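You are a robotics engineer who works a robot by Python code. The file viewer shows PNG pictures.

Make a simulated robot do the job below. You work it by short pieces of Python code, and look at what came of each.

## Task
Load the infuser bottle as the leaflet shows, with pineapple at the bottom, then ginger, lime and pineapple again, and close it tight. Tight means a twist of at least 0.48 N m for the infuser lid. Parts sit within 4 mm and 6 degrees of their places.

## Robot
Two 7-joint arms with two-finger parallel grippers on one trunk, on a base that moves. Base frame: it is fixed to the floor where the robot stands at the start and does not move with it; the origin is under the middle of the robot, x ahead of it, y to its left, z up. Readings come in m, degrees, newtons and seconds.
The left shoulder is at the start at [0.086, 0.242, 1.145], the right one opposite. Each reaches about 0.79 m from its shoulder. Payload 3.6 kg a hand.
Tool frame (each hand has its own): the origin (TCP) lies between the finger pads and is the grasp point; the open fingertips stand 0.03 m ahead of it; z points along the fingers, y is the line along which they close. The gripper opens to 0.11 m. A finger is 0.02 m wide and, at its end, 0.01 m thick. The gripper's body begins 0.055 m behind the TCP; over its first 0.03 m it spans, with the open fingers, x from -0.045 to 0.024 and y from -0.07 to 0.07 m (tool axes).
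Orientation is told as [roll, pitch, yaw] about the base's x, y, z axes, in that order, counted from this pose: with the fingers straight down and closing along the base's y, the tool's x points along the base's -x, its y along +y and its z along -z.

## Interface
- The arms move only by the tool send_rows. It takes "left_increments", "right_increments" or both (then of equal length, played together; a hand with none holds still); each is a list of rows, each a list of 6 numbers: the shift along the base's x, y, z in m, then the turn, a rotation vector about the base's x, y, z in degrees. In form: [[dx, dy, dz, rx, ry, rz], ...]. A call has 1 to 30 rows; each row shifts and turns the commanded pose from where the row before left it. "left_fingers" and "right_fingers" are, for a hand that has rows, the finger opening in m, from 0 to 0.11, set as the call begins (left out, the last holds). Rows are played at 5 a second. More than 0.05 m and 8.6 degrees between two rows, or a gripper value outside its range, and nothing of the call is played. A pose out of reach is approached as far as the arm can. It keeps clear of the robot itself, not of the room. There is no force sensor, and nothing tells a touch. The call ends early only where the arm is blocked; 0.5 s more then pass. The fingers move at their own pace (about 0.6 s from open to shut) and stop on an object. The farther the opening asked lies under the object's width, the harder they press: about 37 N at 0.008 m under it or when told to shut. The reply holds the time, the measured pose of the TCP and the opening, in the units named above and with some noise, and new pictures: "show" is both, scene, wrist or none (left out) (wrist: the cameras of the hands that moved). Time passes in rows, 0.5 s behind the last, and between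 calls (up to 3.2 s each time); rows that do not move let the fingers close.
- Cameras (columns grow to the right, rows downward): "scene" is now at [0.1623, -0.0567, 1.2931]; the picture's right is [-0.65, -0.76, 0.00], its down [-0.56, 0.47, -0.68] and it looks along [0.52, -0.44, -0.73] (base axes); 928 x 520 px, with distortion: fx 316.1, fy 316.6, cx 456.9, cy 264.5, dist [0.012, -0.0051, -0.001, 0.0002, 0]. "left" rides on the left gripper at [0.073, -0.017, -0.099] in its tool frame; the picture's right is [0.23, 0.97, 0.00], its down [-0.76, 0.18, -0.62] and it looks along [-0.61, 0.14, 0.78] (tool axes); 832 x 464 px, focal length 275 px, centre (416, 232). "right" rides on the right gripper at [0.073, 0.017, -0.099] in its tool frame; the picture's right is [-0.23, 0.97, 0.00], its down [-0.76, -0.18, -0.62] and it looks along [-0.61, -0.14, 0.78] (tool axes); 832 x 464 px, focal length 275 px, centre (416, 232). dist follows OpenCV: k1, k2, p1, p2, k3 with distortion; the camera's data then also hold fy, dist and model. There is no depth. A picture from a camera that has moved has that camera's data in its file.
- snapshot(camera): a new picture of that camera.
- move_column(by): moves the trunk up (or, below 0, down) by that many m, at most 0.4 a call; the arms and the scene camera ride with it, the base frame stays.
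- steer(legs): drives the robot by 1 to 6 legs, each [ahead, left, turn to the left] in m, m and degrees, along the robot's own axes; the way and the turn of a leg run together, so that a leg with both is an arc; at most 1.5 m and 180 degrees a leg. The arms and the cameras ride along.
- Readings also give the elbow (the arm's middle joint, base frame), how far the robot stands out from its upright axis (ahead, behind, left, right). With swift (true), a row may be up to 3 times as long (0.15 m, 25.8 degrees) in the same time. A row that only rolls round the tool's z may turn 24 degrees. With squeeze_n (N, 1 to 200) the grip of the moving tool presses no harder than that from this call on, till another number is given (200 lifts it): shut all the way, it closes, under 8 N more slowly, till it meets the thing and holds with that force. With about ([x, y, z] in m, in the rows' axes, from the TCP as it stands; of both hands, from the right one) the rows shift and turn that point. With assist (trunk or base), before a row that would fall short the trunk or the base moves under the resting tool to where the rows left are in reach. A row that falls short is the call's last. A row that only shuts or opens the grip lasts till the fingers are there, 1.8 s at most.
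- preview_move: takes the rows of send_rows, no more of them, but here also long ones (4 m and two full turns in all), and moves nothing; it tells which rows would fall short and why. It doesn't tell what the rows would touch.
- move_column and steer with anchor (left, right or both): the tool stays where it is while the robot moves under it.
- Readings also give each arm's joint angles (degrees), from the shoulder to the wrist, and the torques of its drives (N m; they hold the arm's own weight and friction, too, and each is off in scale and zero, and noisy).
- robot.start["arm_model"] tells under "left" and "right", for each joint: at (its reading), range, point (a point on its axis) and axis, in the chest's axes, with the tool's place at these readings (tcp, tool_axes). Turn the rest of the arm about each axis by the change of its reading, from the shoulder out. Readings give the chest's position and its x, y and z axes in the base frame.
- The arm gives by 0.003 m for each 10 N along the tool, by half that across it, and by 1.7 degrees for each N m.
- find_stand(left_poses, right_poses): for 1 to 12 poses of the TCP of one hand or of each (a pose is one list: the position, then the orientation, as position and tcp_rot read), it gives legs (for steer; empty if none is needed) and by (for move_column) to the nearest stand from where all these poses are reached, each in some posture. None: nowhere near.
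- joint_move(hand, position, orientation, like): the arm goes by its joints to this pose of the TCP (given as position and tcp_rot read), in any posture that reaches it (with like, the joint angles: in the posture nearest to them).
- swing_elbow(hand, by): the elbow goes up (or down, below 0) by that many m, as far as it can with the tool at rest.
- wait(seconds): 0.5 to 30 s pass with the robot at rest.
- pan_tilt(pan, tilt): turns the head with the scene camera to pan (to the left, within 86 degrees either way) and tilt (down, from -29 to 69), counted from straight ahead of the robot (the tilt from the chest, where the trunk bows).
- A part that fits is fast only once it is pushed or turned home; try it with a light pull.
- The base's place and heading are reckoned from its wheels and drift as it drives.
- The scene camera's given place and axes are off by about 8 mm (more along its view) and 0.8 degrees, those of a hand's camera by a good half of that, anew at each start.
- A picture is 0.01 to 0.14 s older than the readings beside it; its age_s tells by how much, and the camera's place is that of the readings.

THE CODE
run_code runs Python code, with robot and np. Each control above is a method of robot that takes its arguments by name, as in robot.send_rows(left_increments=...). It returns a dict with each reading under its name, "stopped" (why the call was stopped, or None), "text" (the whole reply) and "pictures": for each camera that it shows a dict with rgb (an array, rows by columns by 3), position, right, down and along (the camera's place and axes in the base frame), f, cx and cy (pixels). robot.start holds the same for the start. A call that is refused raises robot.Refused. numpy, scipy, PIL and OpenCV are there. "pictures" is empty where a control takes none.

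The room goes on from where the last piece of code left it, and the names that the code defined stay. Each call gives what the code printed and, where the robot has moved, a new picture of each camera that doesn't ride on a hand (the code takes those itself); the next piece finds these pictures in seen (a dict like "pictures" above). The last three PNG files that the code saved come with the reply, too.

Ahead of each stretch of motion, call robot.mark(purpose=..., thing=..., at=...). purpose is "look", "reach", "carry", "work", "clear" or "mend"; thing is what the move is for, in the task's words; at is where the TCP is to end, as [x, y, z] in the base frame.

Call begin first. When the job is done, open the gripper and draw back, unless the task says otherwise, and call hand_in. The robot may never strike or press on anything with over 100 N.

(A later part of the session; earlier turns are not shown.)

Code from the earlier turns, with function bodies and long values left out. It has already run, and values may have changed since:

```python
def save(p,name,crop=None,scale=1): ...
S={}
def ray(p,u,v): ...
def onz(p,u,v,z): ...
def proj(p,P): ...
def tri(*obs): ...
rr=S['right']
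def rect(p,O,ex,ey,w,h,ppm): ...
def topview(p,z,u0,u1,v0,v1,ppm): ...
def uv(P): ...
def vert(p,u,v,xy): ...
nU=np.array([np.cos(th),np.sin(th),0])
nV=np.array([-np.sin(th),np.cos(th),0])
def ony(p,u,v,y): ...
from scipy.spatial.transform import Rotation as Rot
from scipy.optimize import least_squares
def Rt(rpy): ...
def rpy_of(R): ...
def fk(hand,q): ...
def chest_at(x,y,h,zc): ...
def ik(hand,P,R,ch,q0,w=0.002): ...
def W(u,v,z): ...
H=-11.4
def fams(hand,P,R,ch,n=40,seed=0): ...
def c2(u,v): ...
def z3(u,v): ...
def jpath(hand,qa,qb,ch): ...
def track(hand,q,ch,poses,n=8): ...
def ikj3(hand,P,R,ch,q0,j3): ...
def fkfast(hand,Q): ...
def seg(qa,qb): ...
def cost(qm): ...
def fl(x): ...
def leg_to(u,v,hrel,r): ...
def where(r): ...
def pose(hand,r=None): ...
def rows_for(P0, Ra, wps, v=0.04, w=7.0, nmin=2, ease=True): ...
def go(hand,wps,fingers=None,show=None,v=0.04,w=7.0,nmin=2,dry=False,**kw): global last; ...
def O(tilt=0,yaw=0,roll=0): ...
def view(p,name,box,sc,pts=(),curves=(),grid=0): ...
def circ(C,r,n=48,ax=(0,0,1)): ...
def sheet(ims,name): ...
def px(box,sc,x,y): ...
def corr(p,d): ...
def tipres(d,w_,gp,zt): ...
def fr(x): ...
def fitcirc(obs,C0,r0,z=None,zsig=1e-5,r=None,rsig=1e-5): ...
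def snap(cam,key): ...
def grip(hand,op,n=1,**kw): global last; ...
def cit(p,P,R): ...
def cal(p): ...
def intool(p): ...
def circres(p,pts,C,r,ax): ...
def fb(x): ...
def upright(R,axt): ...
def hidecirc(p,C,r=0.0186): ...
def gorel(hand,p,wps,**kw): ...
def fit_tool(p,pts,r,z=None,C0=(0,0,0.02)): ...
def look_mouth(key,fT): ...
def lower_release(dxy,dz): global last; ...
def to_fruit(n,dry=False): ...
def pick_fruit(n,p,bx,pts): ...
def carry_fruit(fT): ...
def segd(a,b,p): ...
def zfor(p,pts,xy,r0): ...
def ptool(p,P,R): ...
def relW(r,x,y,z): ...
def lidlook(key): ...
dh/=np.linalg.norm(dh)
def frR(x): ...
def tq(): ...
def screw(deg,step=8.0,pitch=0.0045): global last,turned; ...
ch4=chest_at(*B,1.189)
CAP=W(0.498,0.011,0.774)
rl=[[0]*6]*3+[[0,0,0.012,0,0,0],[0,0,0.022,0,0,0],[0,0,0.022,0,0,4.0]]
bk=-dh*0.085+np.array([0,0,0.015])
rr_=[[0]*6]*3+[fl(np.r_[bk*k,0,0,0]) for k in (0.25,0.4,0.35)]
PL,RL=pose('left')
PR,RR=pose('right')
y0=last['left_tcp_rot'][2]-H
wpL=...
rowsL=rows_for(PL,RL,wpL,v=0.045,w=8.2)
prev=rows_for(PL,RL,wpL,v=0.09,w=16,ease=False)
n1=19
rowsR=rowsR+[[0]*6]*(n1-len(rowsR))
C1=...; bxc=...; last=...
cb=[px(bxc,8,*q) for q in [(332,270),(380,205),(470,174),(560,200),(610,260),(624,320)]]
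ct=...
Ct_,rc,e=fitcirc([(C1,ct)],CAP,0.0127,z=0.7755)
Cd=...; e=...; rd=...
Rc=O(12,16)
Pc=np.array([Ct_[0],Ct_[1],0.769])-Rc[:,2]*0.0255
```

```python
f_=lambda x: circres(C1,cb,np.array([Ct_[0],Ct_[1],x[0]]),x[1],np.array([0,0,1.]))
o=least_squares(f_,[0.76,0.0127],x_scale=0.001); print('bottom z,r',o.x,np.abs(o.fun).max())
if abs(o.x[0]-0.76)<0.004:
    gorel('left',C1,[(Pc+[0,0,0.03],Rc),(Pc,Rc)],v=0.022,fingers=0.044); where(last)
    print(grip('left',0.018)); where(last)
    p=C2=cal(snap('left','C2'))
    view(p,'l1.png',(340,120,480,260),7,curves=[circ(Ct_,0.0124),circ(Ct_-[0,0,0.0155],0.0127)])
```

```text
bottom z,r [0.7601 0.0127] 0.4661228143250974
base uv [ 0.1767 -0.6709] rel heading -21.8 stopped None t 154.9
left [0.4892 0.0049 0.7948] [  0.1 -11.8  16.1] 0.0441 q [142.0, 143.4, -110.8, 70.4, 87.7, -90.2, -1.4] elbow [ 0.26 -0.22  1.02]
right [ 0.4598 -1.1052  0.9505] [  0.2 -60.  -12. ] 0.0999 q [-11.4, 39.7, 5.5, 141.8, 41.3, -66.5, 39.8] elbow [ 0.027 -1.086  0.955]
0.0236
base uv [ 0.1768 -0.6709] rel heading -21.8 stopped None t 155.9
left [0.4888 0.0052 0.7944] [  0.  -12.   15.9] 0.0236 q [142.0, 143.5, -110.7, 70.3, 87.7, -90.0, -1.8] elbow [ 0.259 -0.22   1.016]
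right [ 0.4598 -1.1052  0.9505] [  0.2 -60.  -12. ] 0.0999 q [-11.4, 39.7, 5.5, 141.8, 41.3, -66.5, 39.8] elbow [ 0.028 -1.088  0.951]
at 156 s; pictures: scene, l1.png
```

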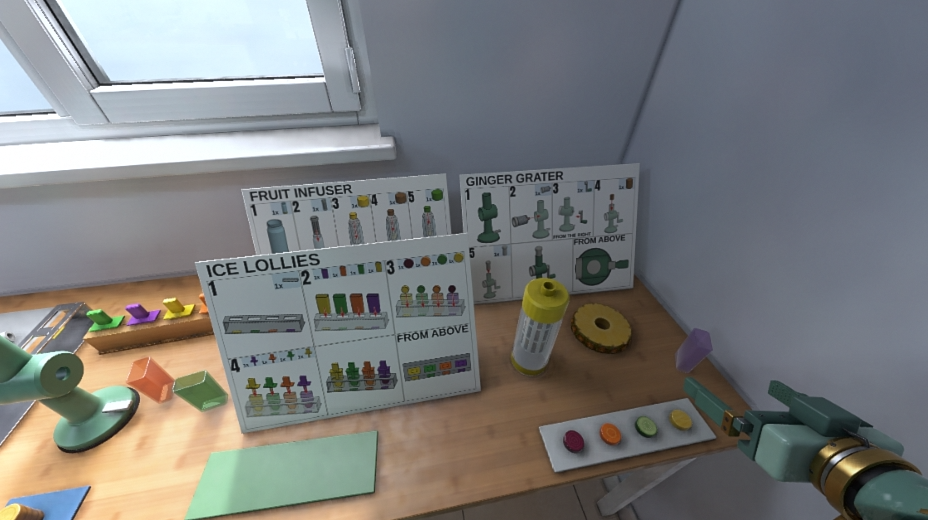

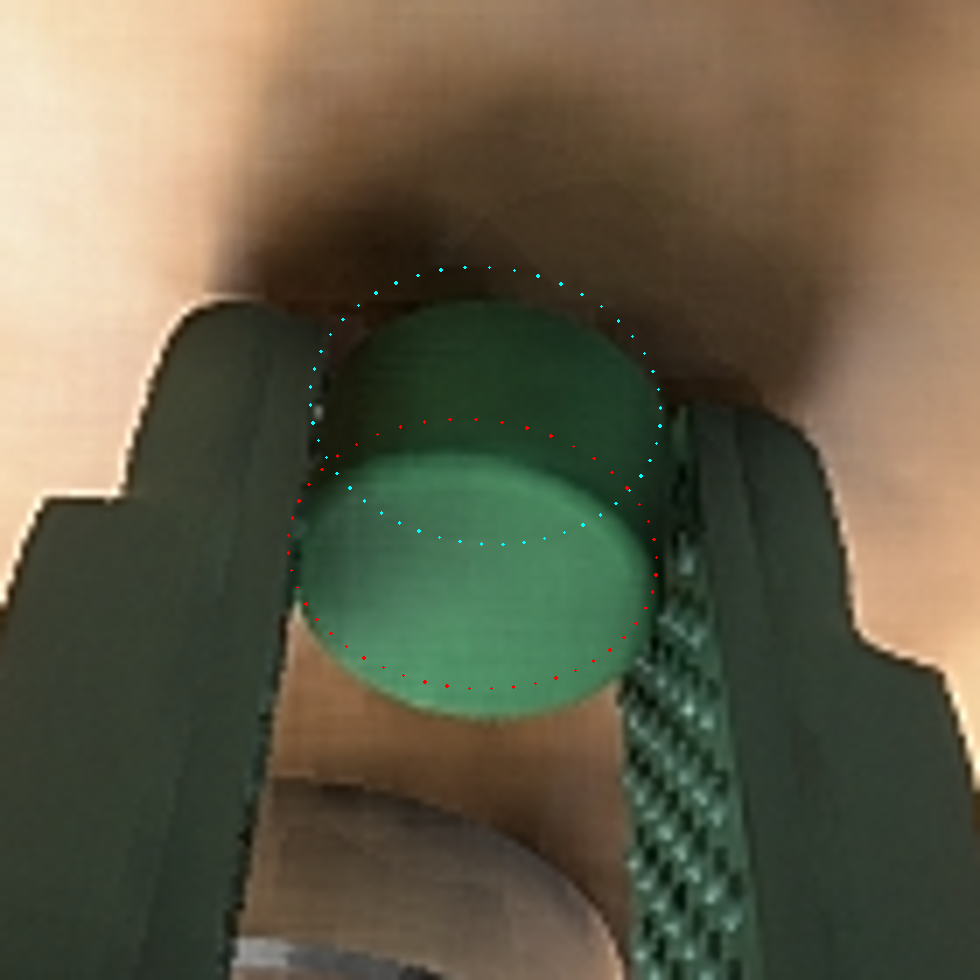

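```python
bx=(340,120); cax=C2['tool'][1].T@np.array([0,0,-1.]); print(cax)
ct2=[px(bx,7,*q) for q in [(297,570),(320,500),(390,460),(460,452),(550,468),(625,525),(660,595),(635,665),(570,707),(490,720),(400,703),(330,655)]]
cb2_=[px(bx,7,*q) for q in [(345,375),(400,320),(485,298),(570,318),(635,375)]]
pt=intool(C2)
def fc(x): return np.r_[circres(pt,ct2,x[:3],0.0124,cax),circres(pt,cb2_,x[:3]+cax*0.0154,0.0127,cax)]
o=least_squares(fc,[0,0,0.02],x_scale=0.001); cT=o.x; print(cT,np.abs(o.fun).max(),uv(C2['tool'][0]+C2['tool'][1]@cT))
cB=cT+cax*0.0154
SP=W(0.6625,-0.917,0.977)
Rs=upright(O(12,-42),cax); Pa=SP+[0,0,0.008]-Rs@cB
robot.mark(purpose="carry",thing="green spout cap",at=fl(Pa-[0,0,0.022]))
P0,R0_=pose('left')
wp=[(P0+[0,0,0.05]-nU*0.003,R0_),(W(0.50,-0.06,0.93),O(12,12)),(W(0.575,-0.23,1.0),O(12,3)),(W(0.645,-0.45,1.055),O(12,-12)),(W(0.65,-0.72,1.07),O(12,-30)),(Pa+[0,0,0.025]+nV*0.03,Rs),(Pa,Rs)]
go('left',wp,dry=True,v=0.044)
track('left',last['left_joint angles'],ch4,wp,n=3)
```

```text
[ 0.2078 -0.0007  0.9782]
[-0.002   0.0004  0.0184] 1.6616146085421448 [0.4946 0.0071 0.7765]
26 every row is in reach
   [ 136.  143. -105.   77.   94.  -96.    4.] err 0.0 elbow [ 0.2  -0.26  1.04] [ 0.25 -0.21  1.04]
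   [ 112.  144. -101.  100.  108.  -92.   18.] err 0.0 elbow [ 0.16 -0.23  1.13] [ 0.2  -0.2   1.13]
   [100. 133. -90. 129. 114. -95.  50.] err 0.0 elbow [ 0.21 -0.22  1.18] [ 0.25 -0.17  1.18]
   [  96.   92.  -75.  137.  126. -112.   91.] err 0.0 elbow [ 0.42 -0.28  1.19] [ 0.47 -0.19  1.19]
   [ 103.   38.  -81.  117.  125. -117.  109.] err 0.0 elbow [ 0.55 -0.54  1.21] [ 0.65 -0.42  1.21]
   [  97.    9.  -79.   85.  115. -115.   92.] err 0.0 elbow [ 0.51 -0.69  1.18] [ 0.64 -0.57  1.18]
   [  94.    3.  -79.   78.  109. -112.   89.] err 0.0 elbow [ 0.49 -0.71  1.16] [ 0.62 -0.6   1.16]
at 156 s; pictures: scene
```

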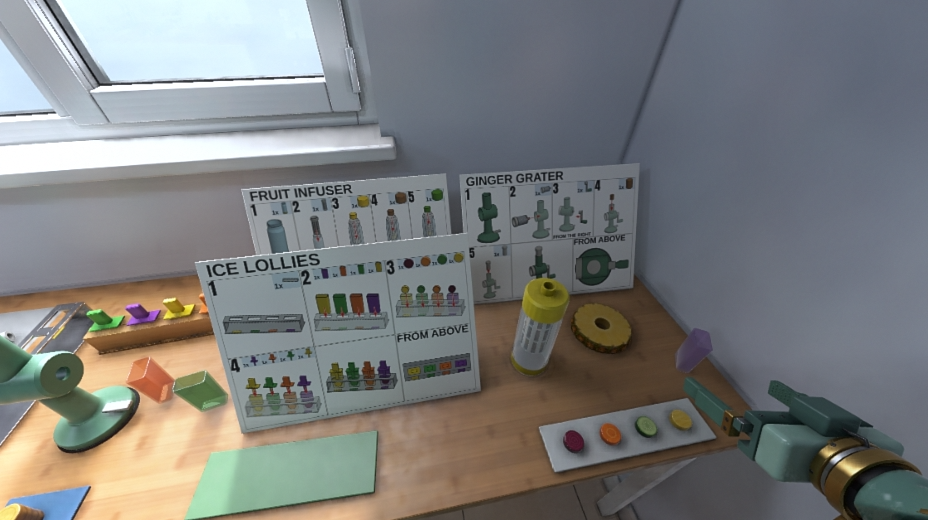

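```python
go('left',wp,v=0.044); where(last); print(last['left_joint torques'])
def caplook(key):
    p=cal(snap('left',key)); Pt,Rt_=p['tool']; print('cap bottom',uv(Pt+Rt_@cB)); ax=Rt_@cax
    view(p,'l1.png',(325,70,505,250),6,curves=[circ(SP,0.0112),circ(Pt+Rt_@cT,0.0124,ax=ax),circ(SP-[0,0,0.0137],0.0323),circ(SP-[0,0,0.0137],0.011),circ(Pt+Rt_@cB,0.0127,ax=ax)])
    q=snap('right',key+'r'); view(q,'r1.png',(635,150,725,240),11)
    return p
C3=caplook('C3')
```

```text
base uv [ 0.1767 -0.6709] rel heading -21.8 stopped None t 161.6
left [ 0.6584 -0.9154  1.0199] [ -0.1 -12.1 -41.6] 0.0235 q [93.8, 3.3, -80.0, 75.9, 109.4, -110.4, 87.1] elbow [ 0.619 -0.602  1.165]
right [ 0.46   -1.1055  0.9504] [  0.2 -60.  -12. ] 0.0999 q [-11.5, 39.6, 5.4, 141.7, 41.1, -66.3, 39.7] elbow [ 0.025 -1.09   0.952]
[17.02, -0.46, 7.08, 2.01, -0.21, 0.11, -0.02]
cap bottom [ 0.6634 -0.9188  0.9857]
at 162 s; pictures: scene, l1.png, r1.png
```

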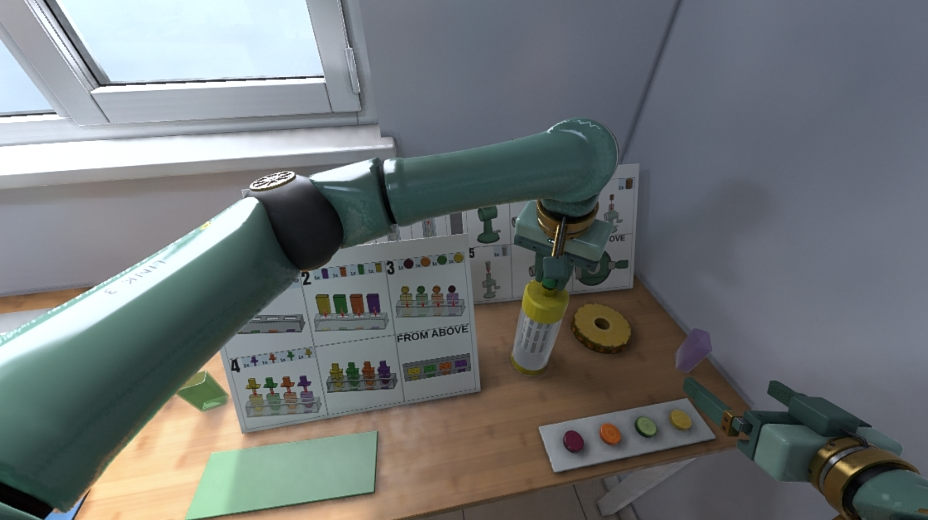

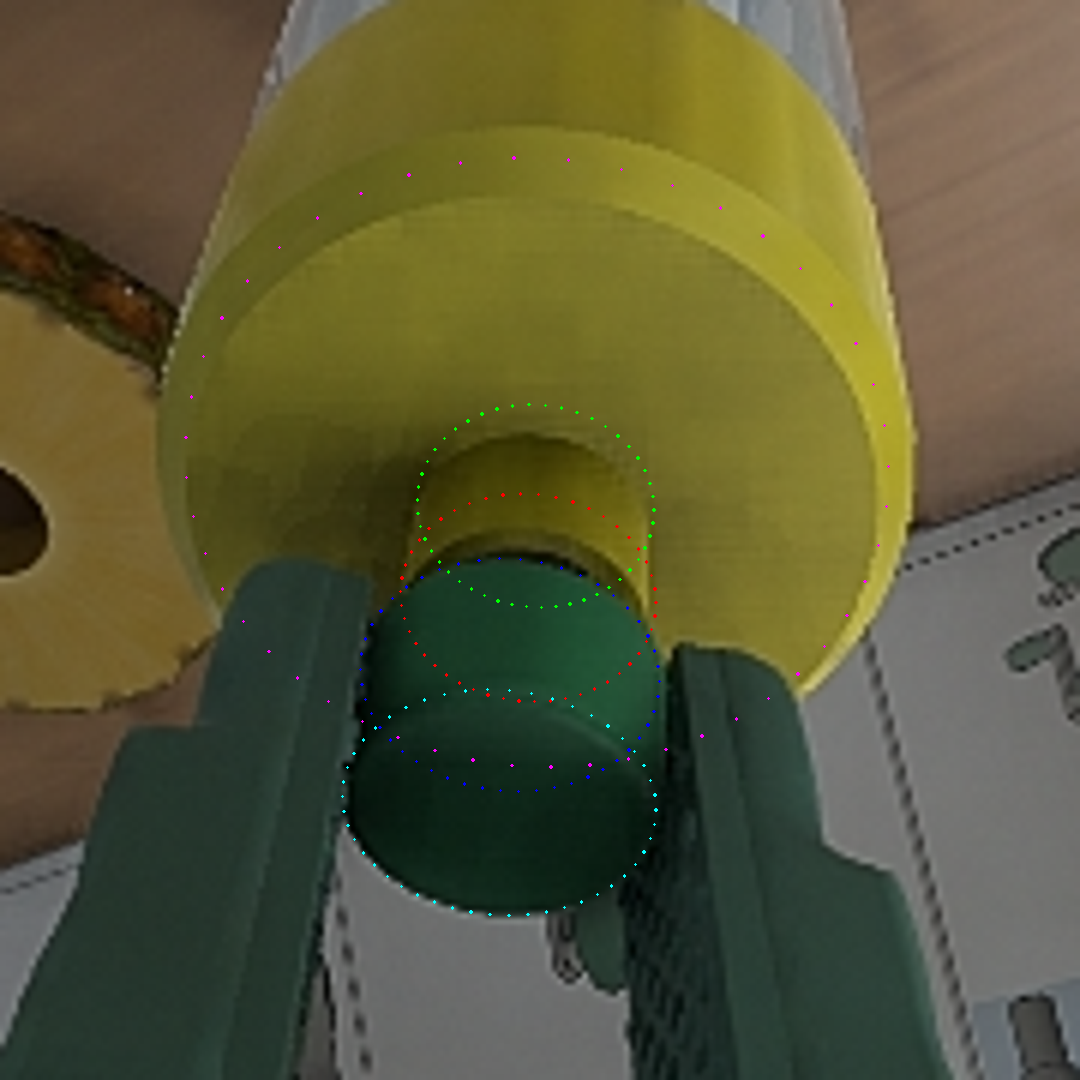

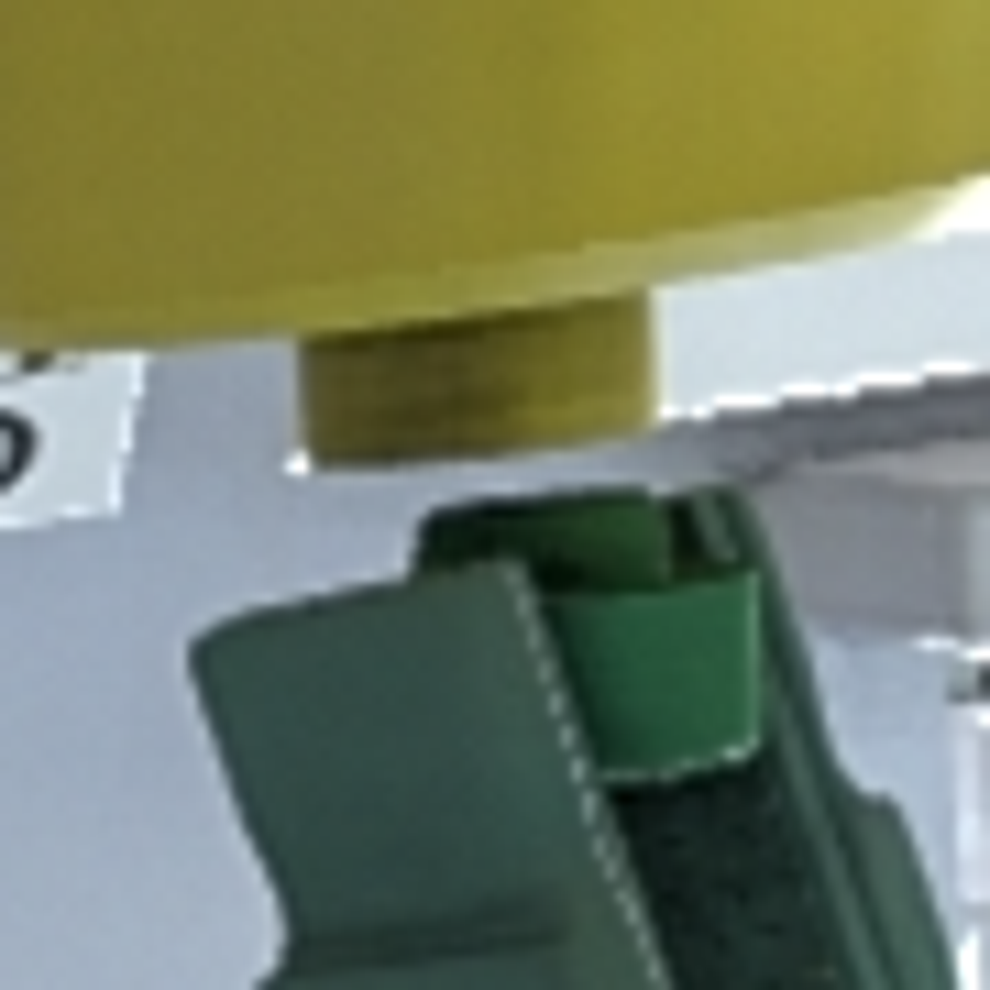

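```python
qs=[robot.snapshot(camera='right')['pictures']['right'] for _ in range(1)]
q=S['C3r']; img=np.asarray(q['rgb']).astype(float)
qe=dict(q); qe['rgb']=np.clip((img/255)**0.55*255*1.15,0,255)
view(qe,'r1.png',(645,172,715,232),15)
pe=dict(C3); pe['rgb']=np.clip((np.asarray(C3['rgb']).astype(float)/255)**0.6*255*1.2,0,255); view(pe,'l1.png',(370,130,450,230),11)
C_,r_,e=fitcirc([(C1,ct),(C2,ct2)],Ct_,0.0124); print('two-view cap top',uv(C_),r_,e)
view(rr,'r2.png',(725,245,770,285),16)
```

```text
two-view cap top [0.4893 0.0045 0.7825] 0.011762804574980816 1.0928469411687365
at 162 s; pictures: r1.png, l1.png, r2.png
```

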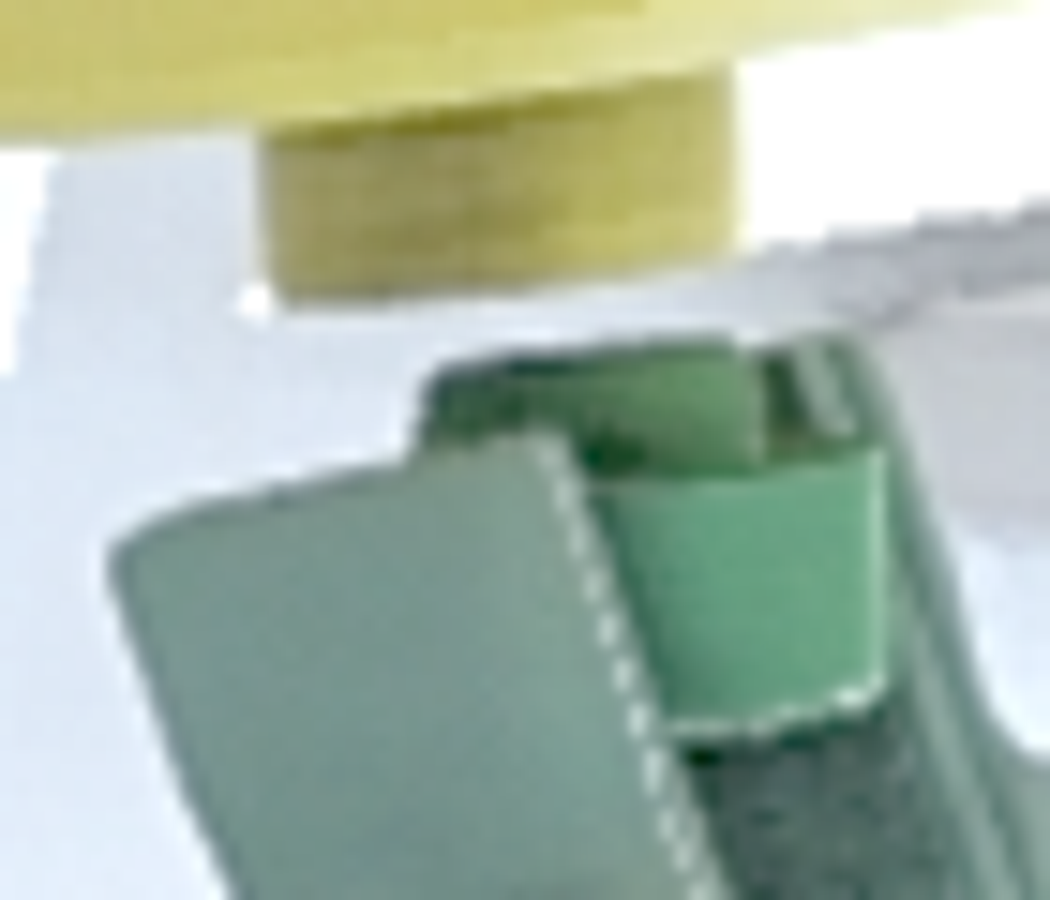

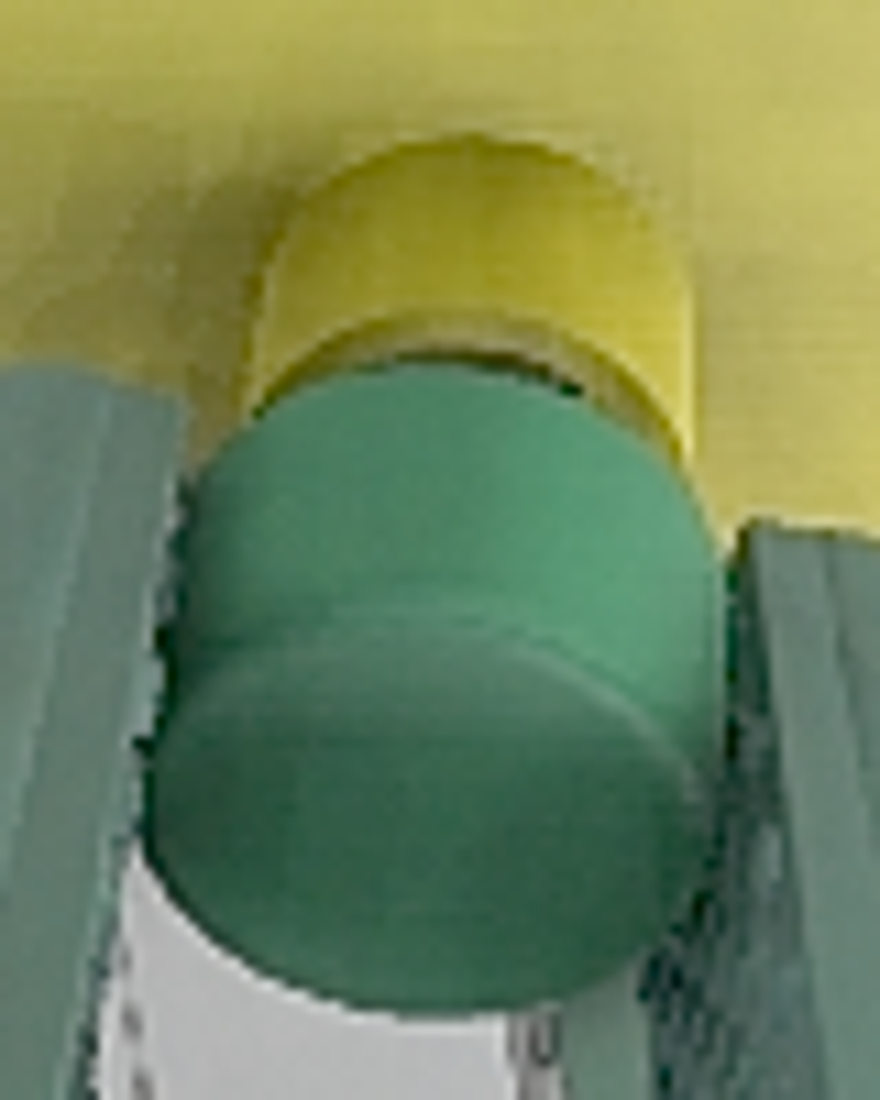

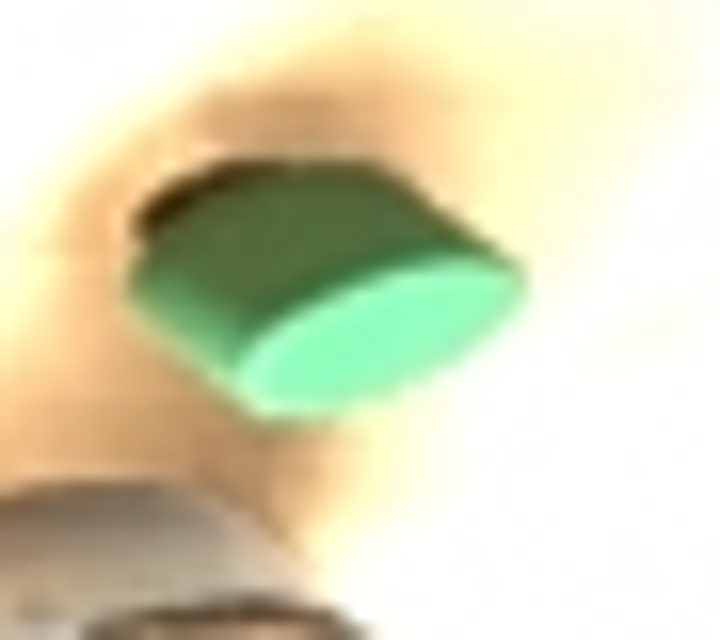

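```python
bx=(370,130); pt=intool(C3); cax3=cax
ct3=[px(bx,11,*q) for q in [(148,790),(200,680),(300,622),(410,602),(550,635),(670,720),(715,830),(650,955),(560,1005),(440,1021),(300,990),(190,910)]]
cb3=[px(bx,11,*q) for q in [(200,470),(300,390),(430,362),(560,388),(670,460),(722,550)]]
def fc(x): return np.r_[circres(pt,ct3,x[:3],0.01176,cax3),circres(pt,cb3,x[:3]+cax3*x[3],0.012,cax3)]
o=least_squares(fc,[0,0,0.015,0.0145],x_scale=0.001); cT=o.x[:3]; hh=o.x[3]; print(cT,hh,np.abs(o.fun).max())
Pt,Rt_=C3['tool']; cB=cT+cax3*hh; cP=cT+cax3*0.0225
b6=(325,70)
ltp=[px(b6,6,*q) for q in [(205,400),(260,300),(380,222),(520,195),(680,225),(810,320),(878,470),(860,600)]]
lsh_=[px(b6,6,*q) for q in [(158,430),(200,300),(340,170),(520,124),(700,155),(850,275),(915,450),(885,600)]]
spb=[px(bx,11,*q) for q in [(275,245),(350,162),(470,133),(590,162),(675,250)]]
spt=[px(bx,11,*q) for q in [(255,410),(340,335),(460,306),(580,338),(675,430)]]
up=np.array([0,0,1.])
def fl_(x): return np.r_[circres(C3,ltp,x-up*0.0137,0.0323,up),circres(C3,lsh_,x-up*0.0178,0.0357,up),circres(C3,spb,x-up*0.014,0.011,up),circres(C3,spt,x,0.0112,up)]
o=least_squares(fl_,SP,x_scale=0.001); SP2=o.x; print('spout',uv(SP2),np.abs(o.fun).max())
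print('plug tip',uv(Pt+Rt_@cP),'diff',uv(SP2-(Pt+Rt_@cP)),'axis',Rt_@cax3)
vd=SP2-np.array(q['position']); vd[2]=0; vd/=np.linalg.norm(vd); side=np.array([-vd[1],vd[0],0]); print('side dir',uv(side),'side comp',(SP2-(Pt+Rt_@cP))@side)
view(qe,'r1.png',(645,172,715,232),15,curves=[circ(SP2,0.0112),circ(Pt+Rt_@cP,0.0065),circ(Pt+Rt_@cB,0.012),circ(Pt+Rt_@cT,0.012)])
```

```text
[0.0014 0.0002 0.0131] 0.015085487550494454 0.5077363774572734
spout [ 0.6646 -0.9184  0.9778] 1.3639420655761283
plug tip [ 0.6599 -0.916   0.9832] diff [ 0.0047 -0.0024 -0.0054] axis [-0.0003 -0.0031 -1.    ]
side dir [-0.4123  0.911   0.    ] side comp -0.00414077731439134
at 162 s; pictures: r1.png
```

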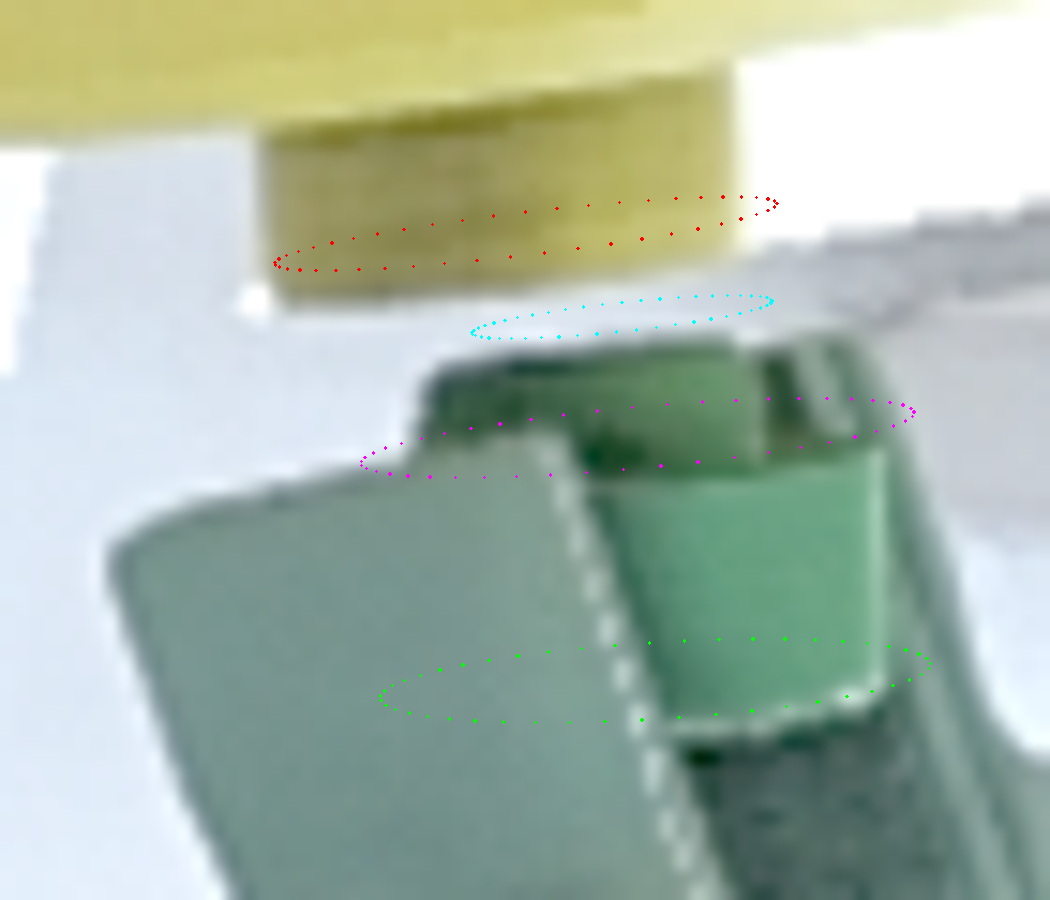

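```python
def fc2(x,T,Bq,p):
    ax=Rot.from_rotvec([x[5],x[4],0]).as_matrix()@cax
    return np.r_[circres(p,T,x[:3],0.01176,ax),circres(p,Bq,x[:3]+ax*x[3],0.012,ax),(x[3]-0.0146)/0.0006,x[5]/np.radians(1)]
for T,Bq,p in ((ct3,cb3,intool(C3)),(ct2,cb2_,intool(C2))):
    o=least_squares(fc2,[0,0,0.015,0.0145,0,0],args=(T,Bq,p),x_scale=0.001); J=o.jac; sd=np.sqrt(np.diag(np.linalg.inv(J.T@J)))*0.4
    print(o.x[:4],np.degrees(o.x[4:]),np.degrees(sd[4]),np.abs(o.fun).max())
def fc1(x):
    ax=Rot.from_rotvec(C1['tool'][1][:,1]*x[4]).as_matrix()@np.array([0,0,-1.])
    return np.r_[circres(C1,ct,x[:3],0.01176,ax),circres(C1,cb,x[:3]+ax*x[3],0.012,ax)]
o=least_squares(fc1,np.r_[C_,0.0145,0],x_scale=0.001); print('on table',uv(o.x[:3]),o.x[3],np.degrees(o.x[4]),np.abs(o.fun).max())
```

```text
[0.0017 0.0001 0.0126 0.0148] [ 0.4582 -0.1799] 0.5533253737550508 0.5771978450641354
[ 0.0014 -0.0003  0.0131  0.0148] [-1.2053 -0.9062] 0.6102958918800779 1.154686668048707
on table [0.4883 0.004  0.7845] 0.0140866040020243 1.3002990395786835 0.38518399960869865
at 162 s; pictures: none, as the robot has not moved
```

```python
dxy=nU*0.005+nV*-0.003
last=robot.send_rows(left_increments=[fl(np.r_[dxy*0.65+[0,0,-0.001],0,0,0]),fl(np.r_[dxy*0.35+[0,0,-0.002],0,0,0])]); where(last); print(last['left_joint torques'])
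def caplook(key):
    p=cal(snap('left',key)); Pt,Rt_=p['tool']; print('plug tip',uv(Pt+Rt_@cP)); ax=Rt_@cax
    pe=dict(p); pe['rgb']=np.clip((np.asarray(p['rgb']).astype(float)/255)**0.7*255*1.15,0,255)
    S_=Pt+Rt_@cP; S_[2]=SP2[2]
    view(pe,'l1.png',(325,70,505,250),6,curves=[circ(S_,0.0112),circ(Pt+Rt_@cT,0.01176,ax=ax),circ(S_-[0,0,0.0137],0.0323),circ(S_-[0,0,0.014],0.011),circ(Pt+Rt_@cB,0.012,ax=ax)])
    q=snap('right',key+'r'); qe=dict(q); qe['rgb']=np.clip((np.asarray(q['rgb']).astype(float)/255)**0.55*255*1.15,0,255)
    view(qe,'r1.png',(645,165,715,225),15)
    return p
C4=caplook('C4')
```

```text
base uv [ 0.1768 -0.6709] rel heading -21.8 stopped None t 162.6
left [ 0.6639 -0.9177  1.0145] [ -0.1 -12.1 -41.6] 0.0235 q [93.3, 2.7, -79.8, 74.0, 108.5, -109.9, 85.5] elbow [ 0.616 -0.603  1.166]
right [ 0.4599 -1.1056  0.9503] [  0.2 -60.  -12. ] 0.0999 q [-11.5, 39.6, 5.4, 141.7, 41.1, -66.3, 39.7] elbow [ 0.025 -1.09   0.952]
[18.0, -0.93, 6.66, 1.7, -0.11, 0.04, 0.04]
plug tip [ 0.6648 -0.9186  0.9782]
at 163 s; pictures: scene, l1.png, r1.png
```

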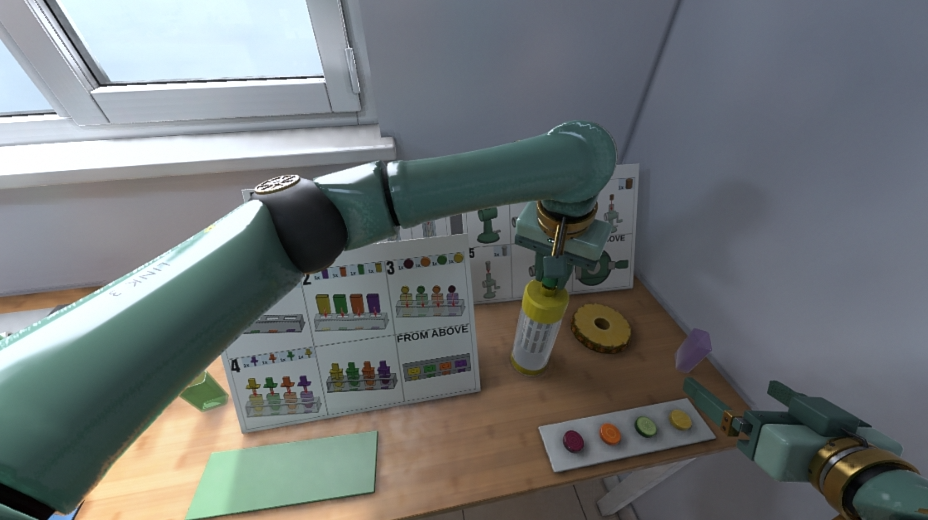

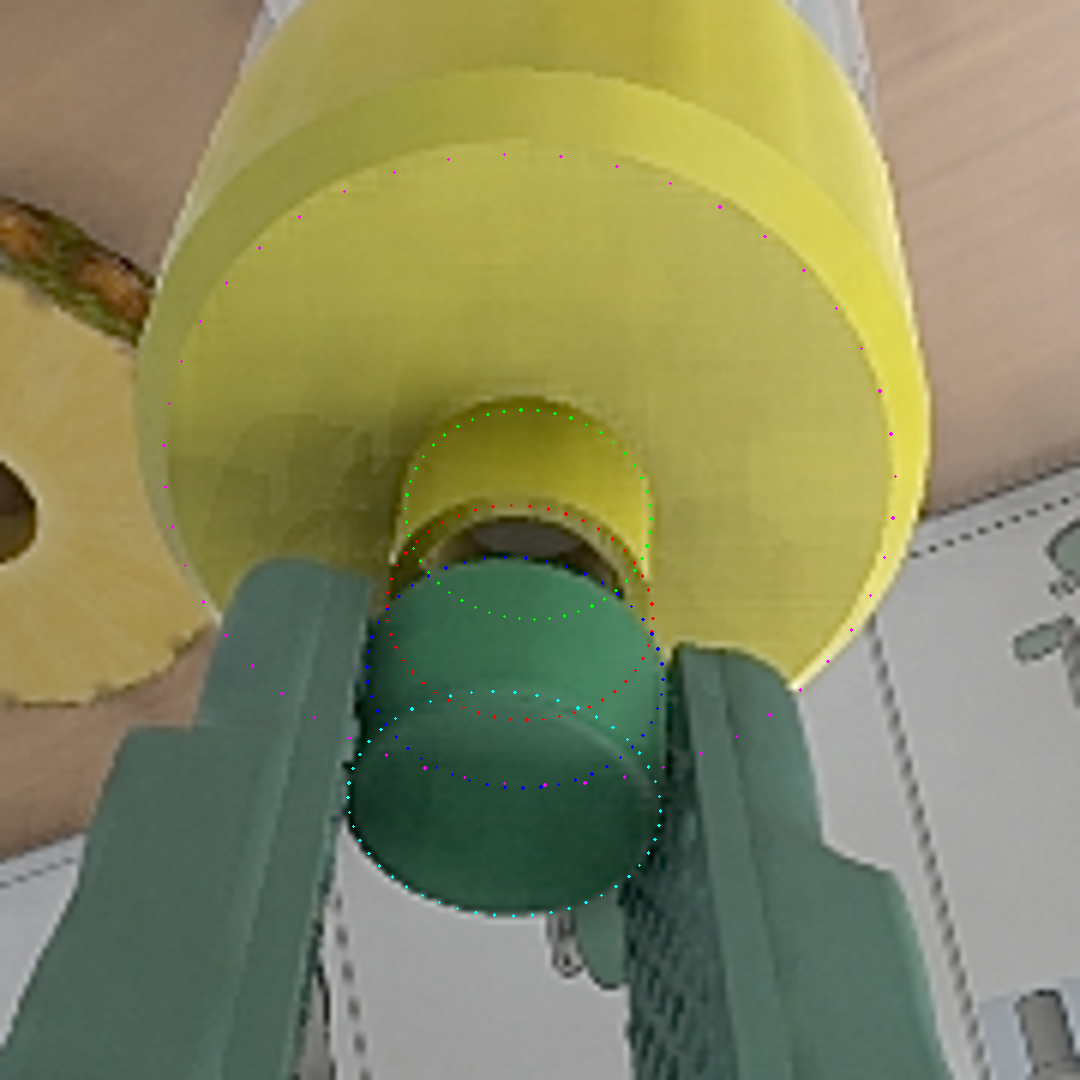

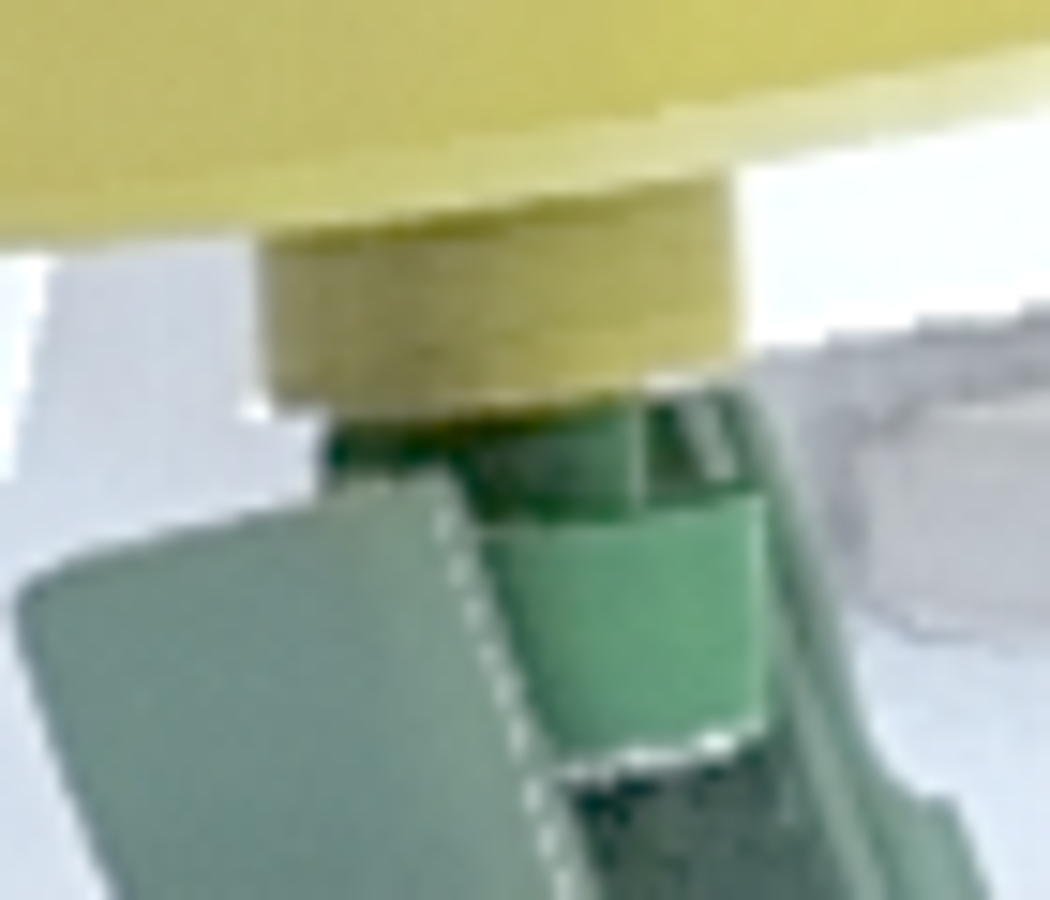

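```python
robot.mark(purpose="work",thing="green spout cap",at=fl(pose('left')[0]-[0,0,0.008]))
dxy=nU*-0.0003+nV*0.0002
last=robot.send_rows(left_increments=[fl(np.r_[dxy+[0,0,-0.003],0,0,0]),[0,0,-0.003,0,0,0],[0,0,-0.003,0,0,0],[0,0,-0.002,0,0,0],[0,0,-0.0015,0,0,0]]); where(last); print(last['left_joint torques'])
C5=caplook('C5')
```

```text
base uv [ 0.1767 -0.6709] rel heading -21.8 stopped None t 163.6
left [ 0.6625 -0.9178  1.0062] [ -0.3 -12.2 -41.6] 0.0235 q [92.3, 2.8, -80.0, 74.1, 107.3, -108.9, 85.2] elbow [ 0.617 -0.603  1.16 ]
right [ 0.4594 -1.1052  0.9507] [  0.2 -59.9 -12. ] 0.0999 q [-11.5, 39.6, 5.4, 141.6, 41.1, -66.2, 39.7] elbow [ 0.025 -1.09   0.952]
[12.95, -0.31, 3.83, 1.57, -0.11, 0.15, 0.04]
plug tip [ 0.6643 -0.9186  0.9702]
at 164 s; pictures: scene, l1.png, r1.png
```

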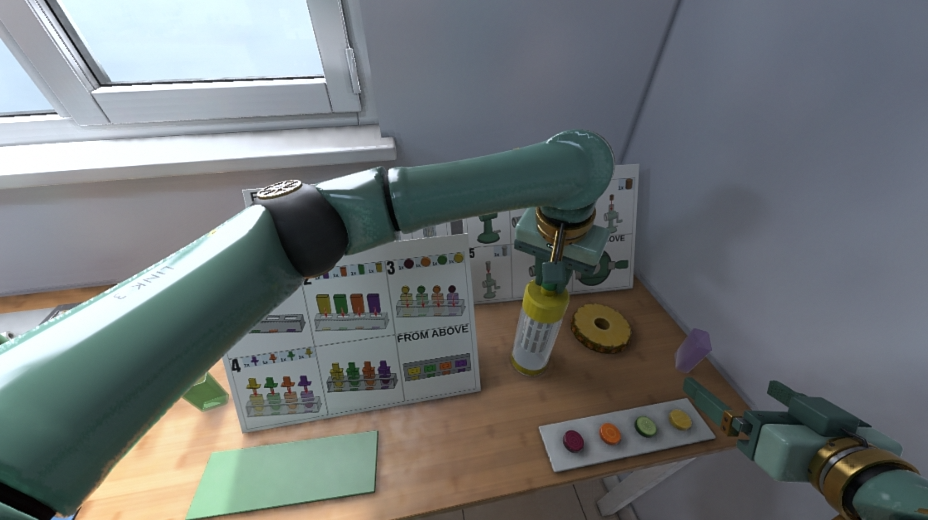

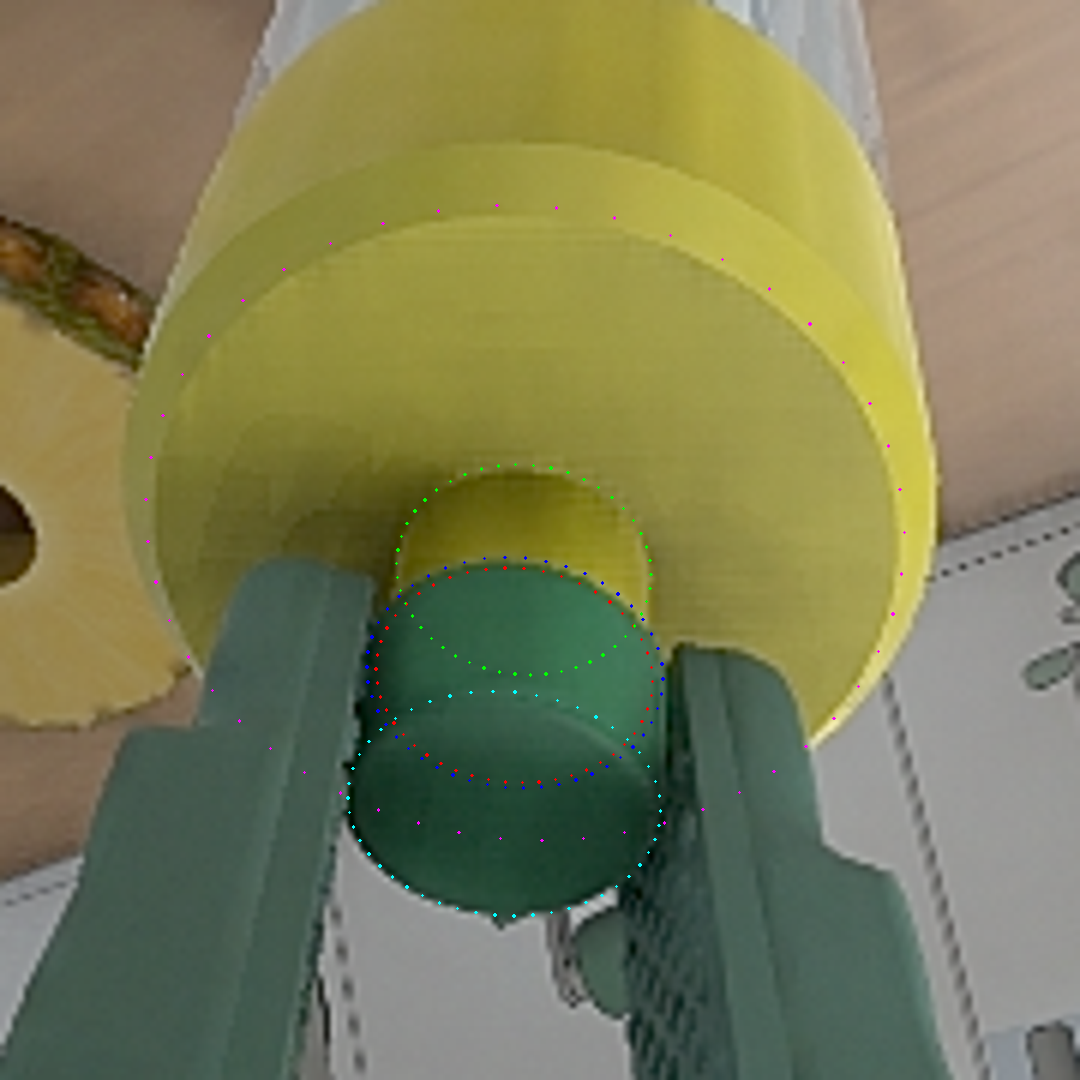

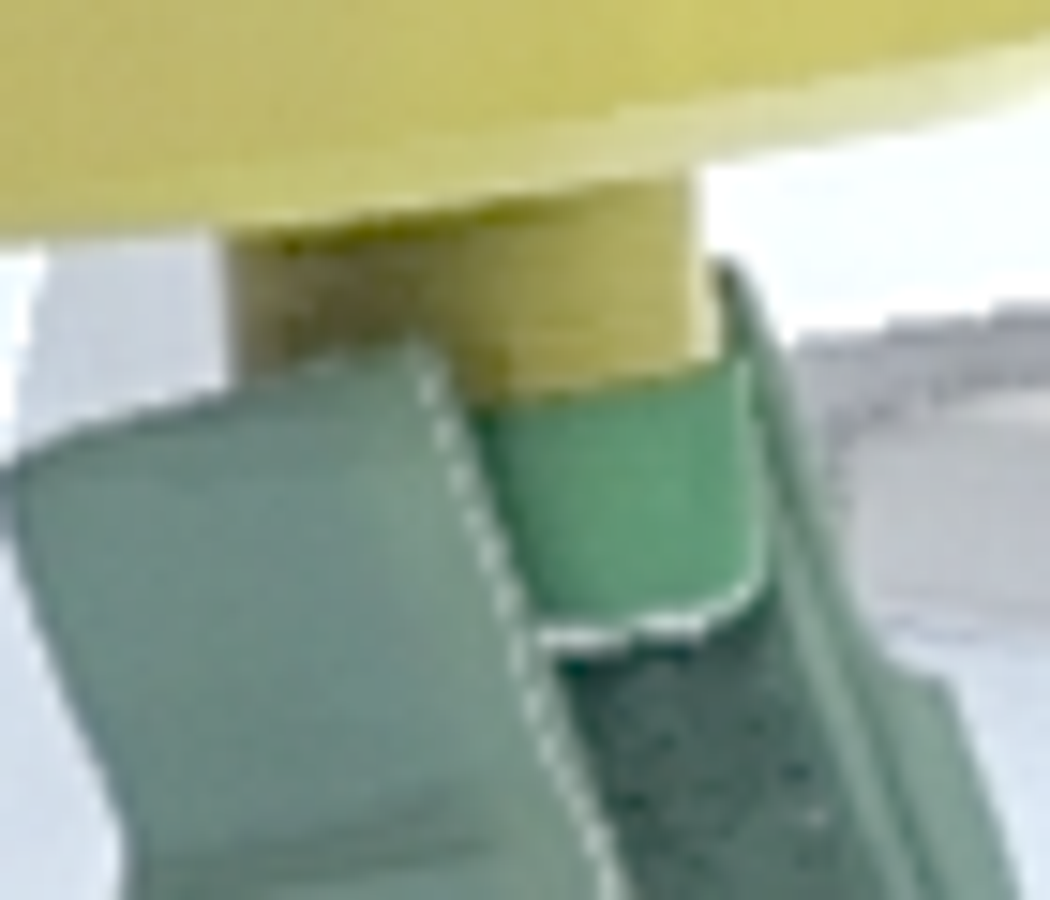

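```python
last=robot.send_rows(left_increments=[[0,0,-0.002,0,0,0],[0,0,-0.0015,0,0,0]]); where(last); print(last['left_joint torques'])
qa=snap('right','Pa')
last=robot.send_rows(left_increments=[[0,0,0.004,0,0,0],[0,0,0.0035,0,0,0],[0,0,0.0028,0,0,0]]); where(last); print(last['left_joint torques'])
qb=snap('right','Pb')
def enh(q): 
    qe=dict(q); qe['rgb']=np.clip((np.asarray(q['rgb']).astype(float)/255)**0.6*255*1.1,0,255); return qe
sheet([view(enh(x),None,(620,110,745,225),5.5) for x in (qa,qb)],'r1.png')
```

```text
base uv [ 0.1767 -0.6709] rel heading -21.8 stopped None t 164.1
left [ 0.6626 -0.9176  1.006 ] [ -0.3 -12.3 -41.6] 0.0235 q [92.2, 2.8, -80.0, 74.0, 107.2, -108.8, 85.0] elbow [ 0.617 -0.603  1.16 ]
right [ 0.4581 -1.1054  0.9516] [  0.2 -59.9 -12. ] 0.0999 q [-11.5, 39.6, 5.4, 141.6, 41.1, -66.2, 39.6] elbow [ 0.025 -1.09   0.952]
[9.99, -1.1, 2.07, 0.57, -0.09, 0.17, -0.04]
base uv [ 0.1768 -0.671 ] rel heading -21.8 stopped None t 165.0
left [ 0.6637 -0.9187  1.0067] [ -0.2 -12.1 -41.6] 0.0235 q [92.5, 2.7, -80.1, 74.0, 107.6, -109.1, 85.2] elbow [ 0.615 -0.603  1.159]
right [ 0.46   -1.1055  0.9507] [  0.2 -59.9 -12.1] 0.0999 q [-11.5, 39.6, 5.5, 141.7, 41.1, -66.3, 39.7] elbow [ 0.025 -1.09   0.952]
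[19.47, -1.34, 7.42, 1.77, -0.27, -0.02, 0.02]
at 165 s; pictures: scene, r1.png
```

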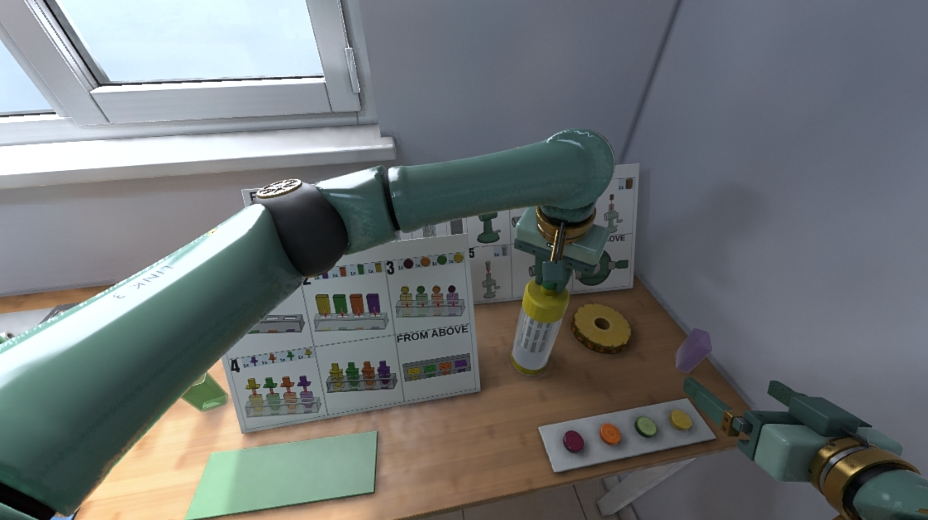

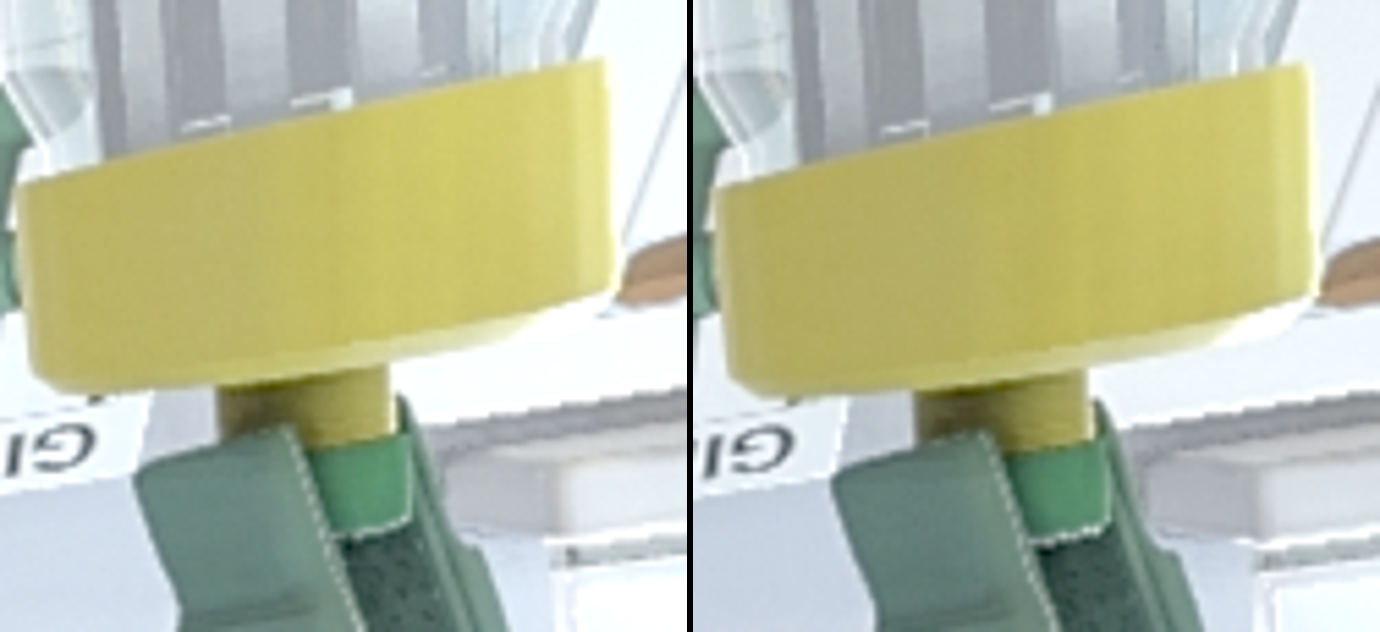

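```python
robot.mark(purpose="clear",thing="green spout cap",at=fl(W(0.60,-0.72,1.09)))
last=robot.send_rows(left_increments=[[0,0,-0.0016,0,0,0],[0,0,-0.001,0,0,0]]); print(last['left_joint torques'])
grip('left',0.06)
P0,R0_=pose('left')
go('left',[(P0+[0,0,0.04]-nU*0.004+nV*0.004,R0_),(W(0.635,-0.86,1.085),O(12,-38)),(W(0.60,-0.72,1.09),O(12,-30))],v=0.035); where(last)
q=snap('right','F'); view(enh(q),'r1.png',(600,0,780,240),4.5)
p=cal(snap('left','Fl')); save(p,'l.png',scale=1.4)
```

```text
[17.87, -1.28, 6.38, 1.71, -0.13, 0.01, 0.06]
base uv [ 0.1767 -0.6709] rel heading -21.8 stopped None t 168.7
left [ 0.5991 -0.7201  1.0917] [  0.  -12.5 -30.4] 0.0591 q [108.5, 36.7, -82.9, 123.6, 130.1, -115.3, 117.1] elbow [ 0.638 -0.422  1.238]
right [ 0.4599 -1.1054  0.9507] [  0.2 -59.9 -12.1] 0.0999 q [-11.5, 39.6, 5.4, 141.6, 41.1, -66.2, 39.6] elbow [ 0.025 -1.09   0.952]
at 169 s; pictures: scene, r1.png, l.png
```

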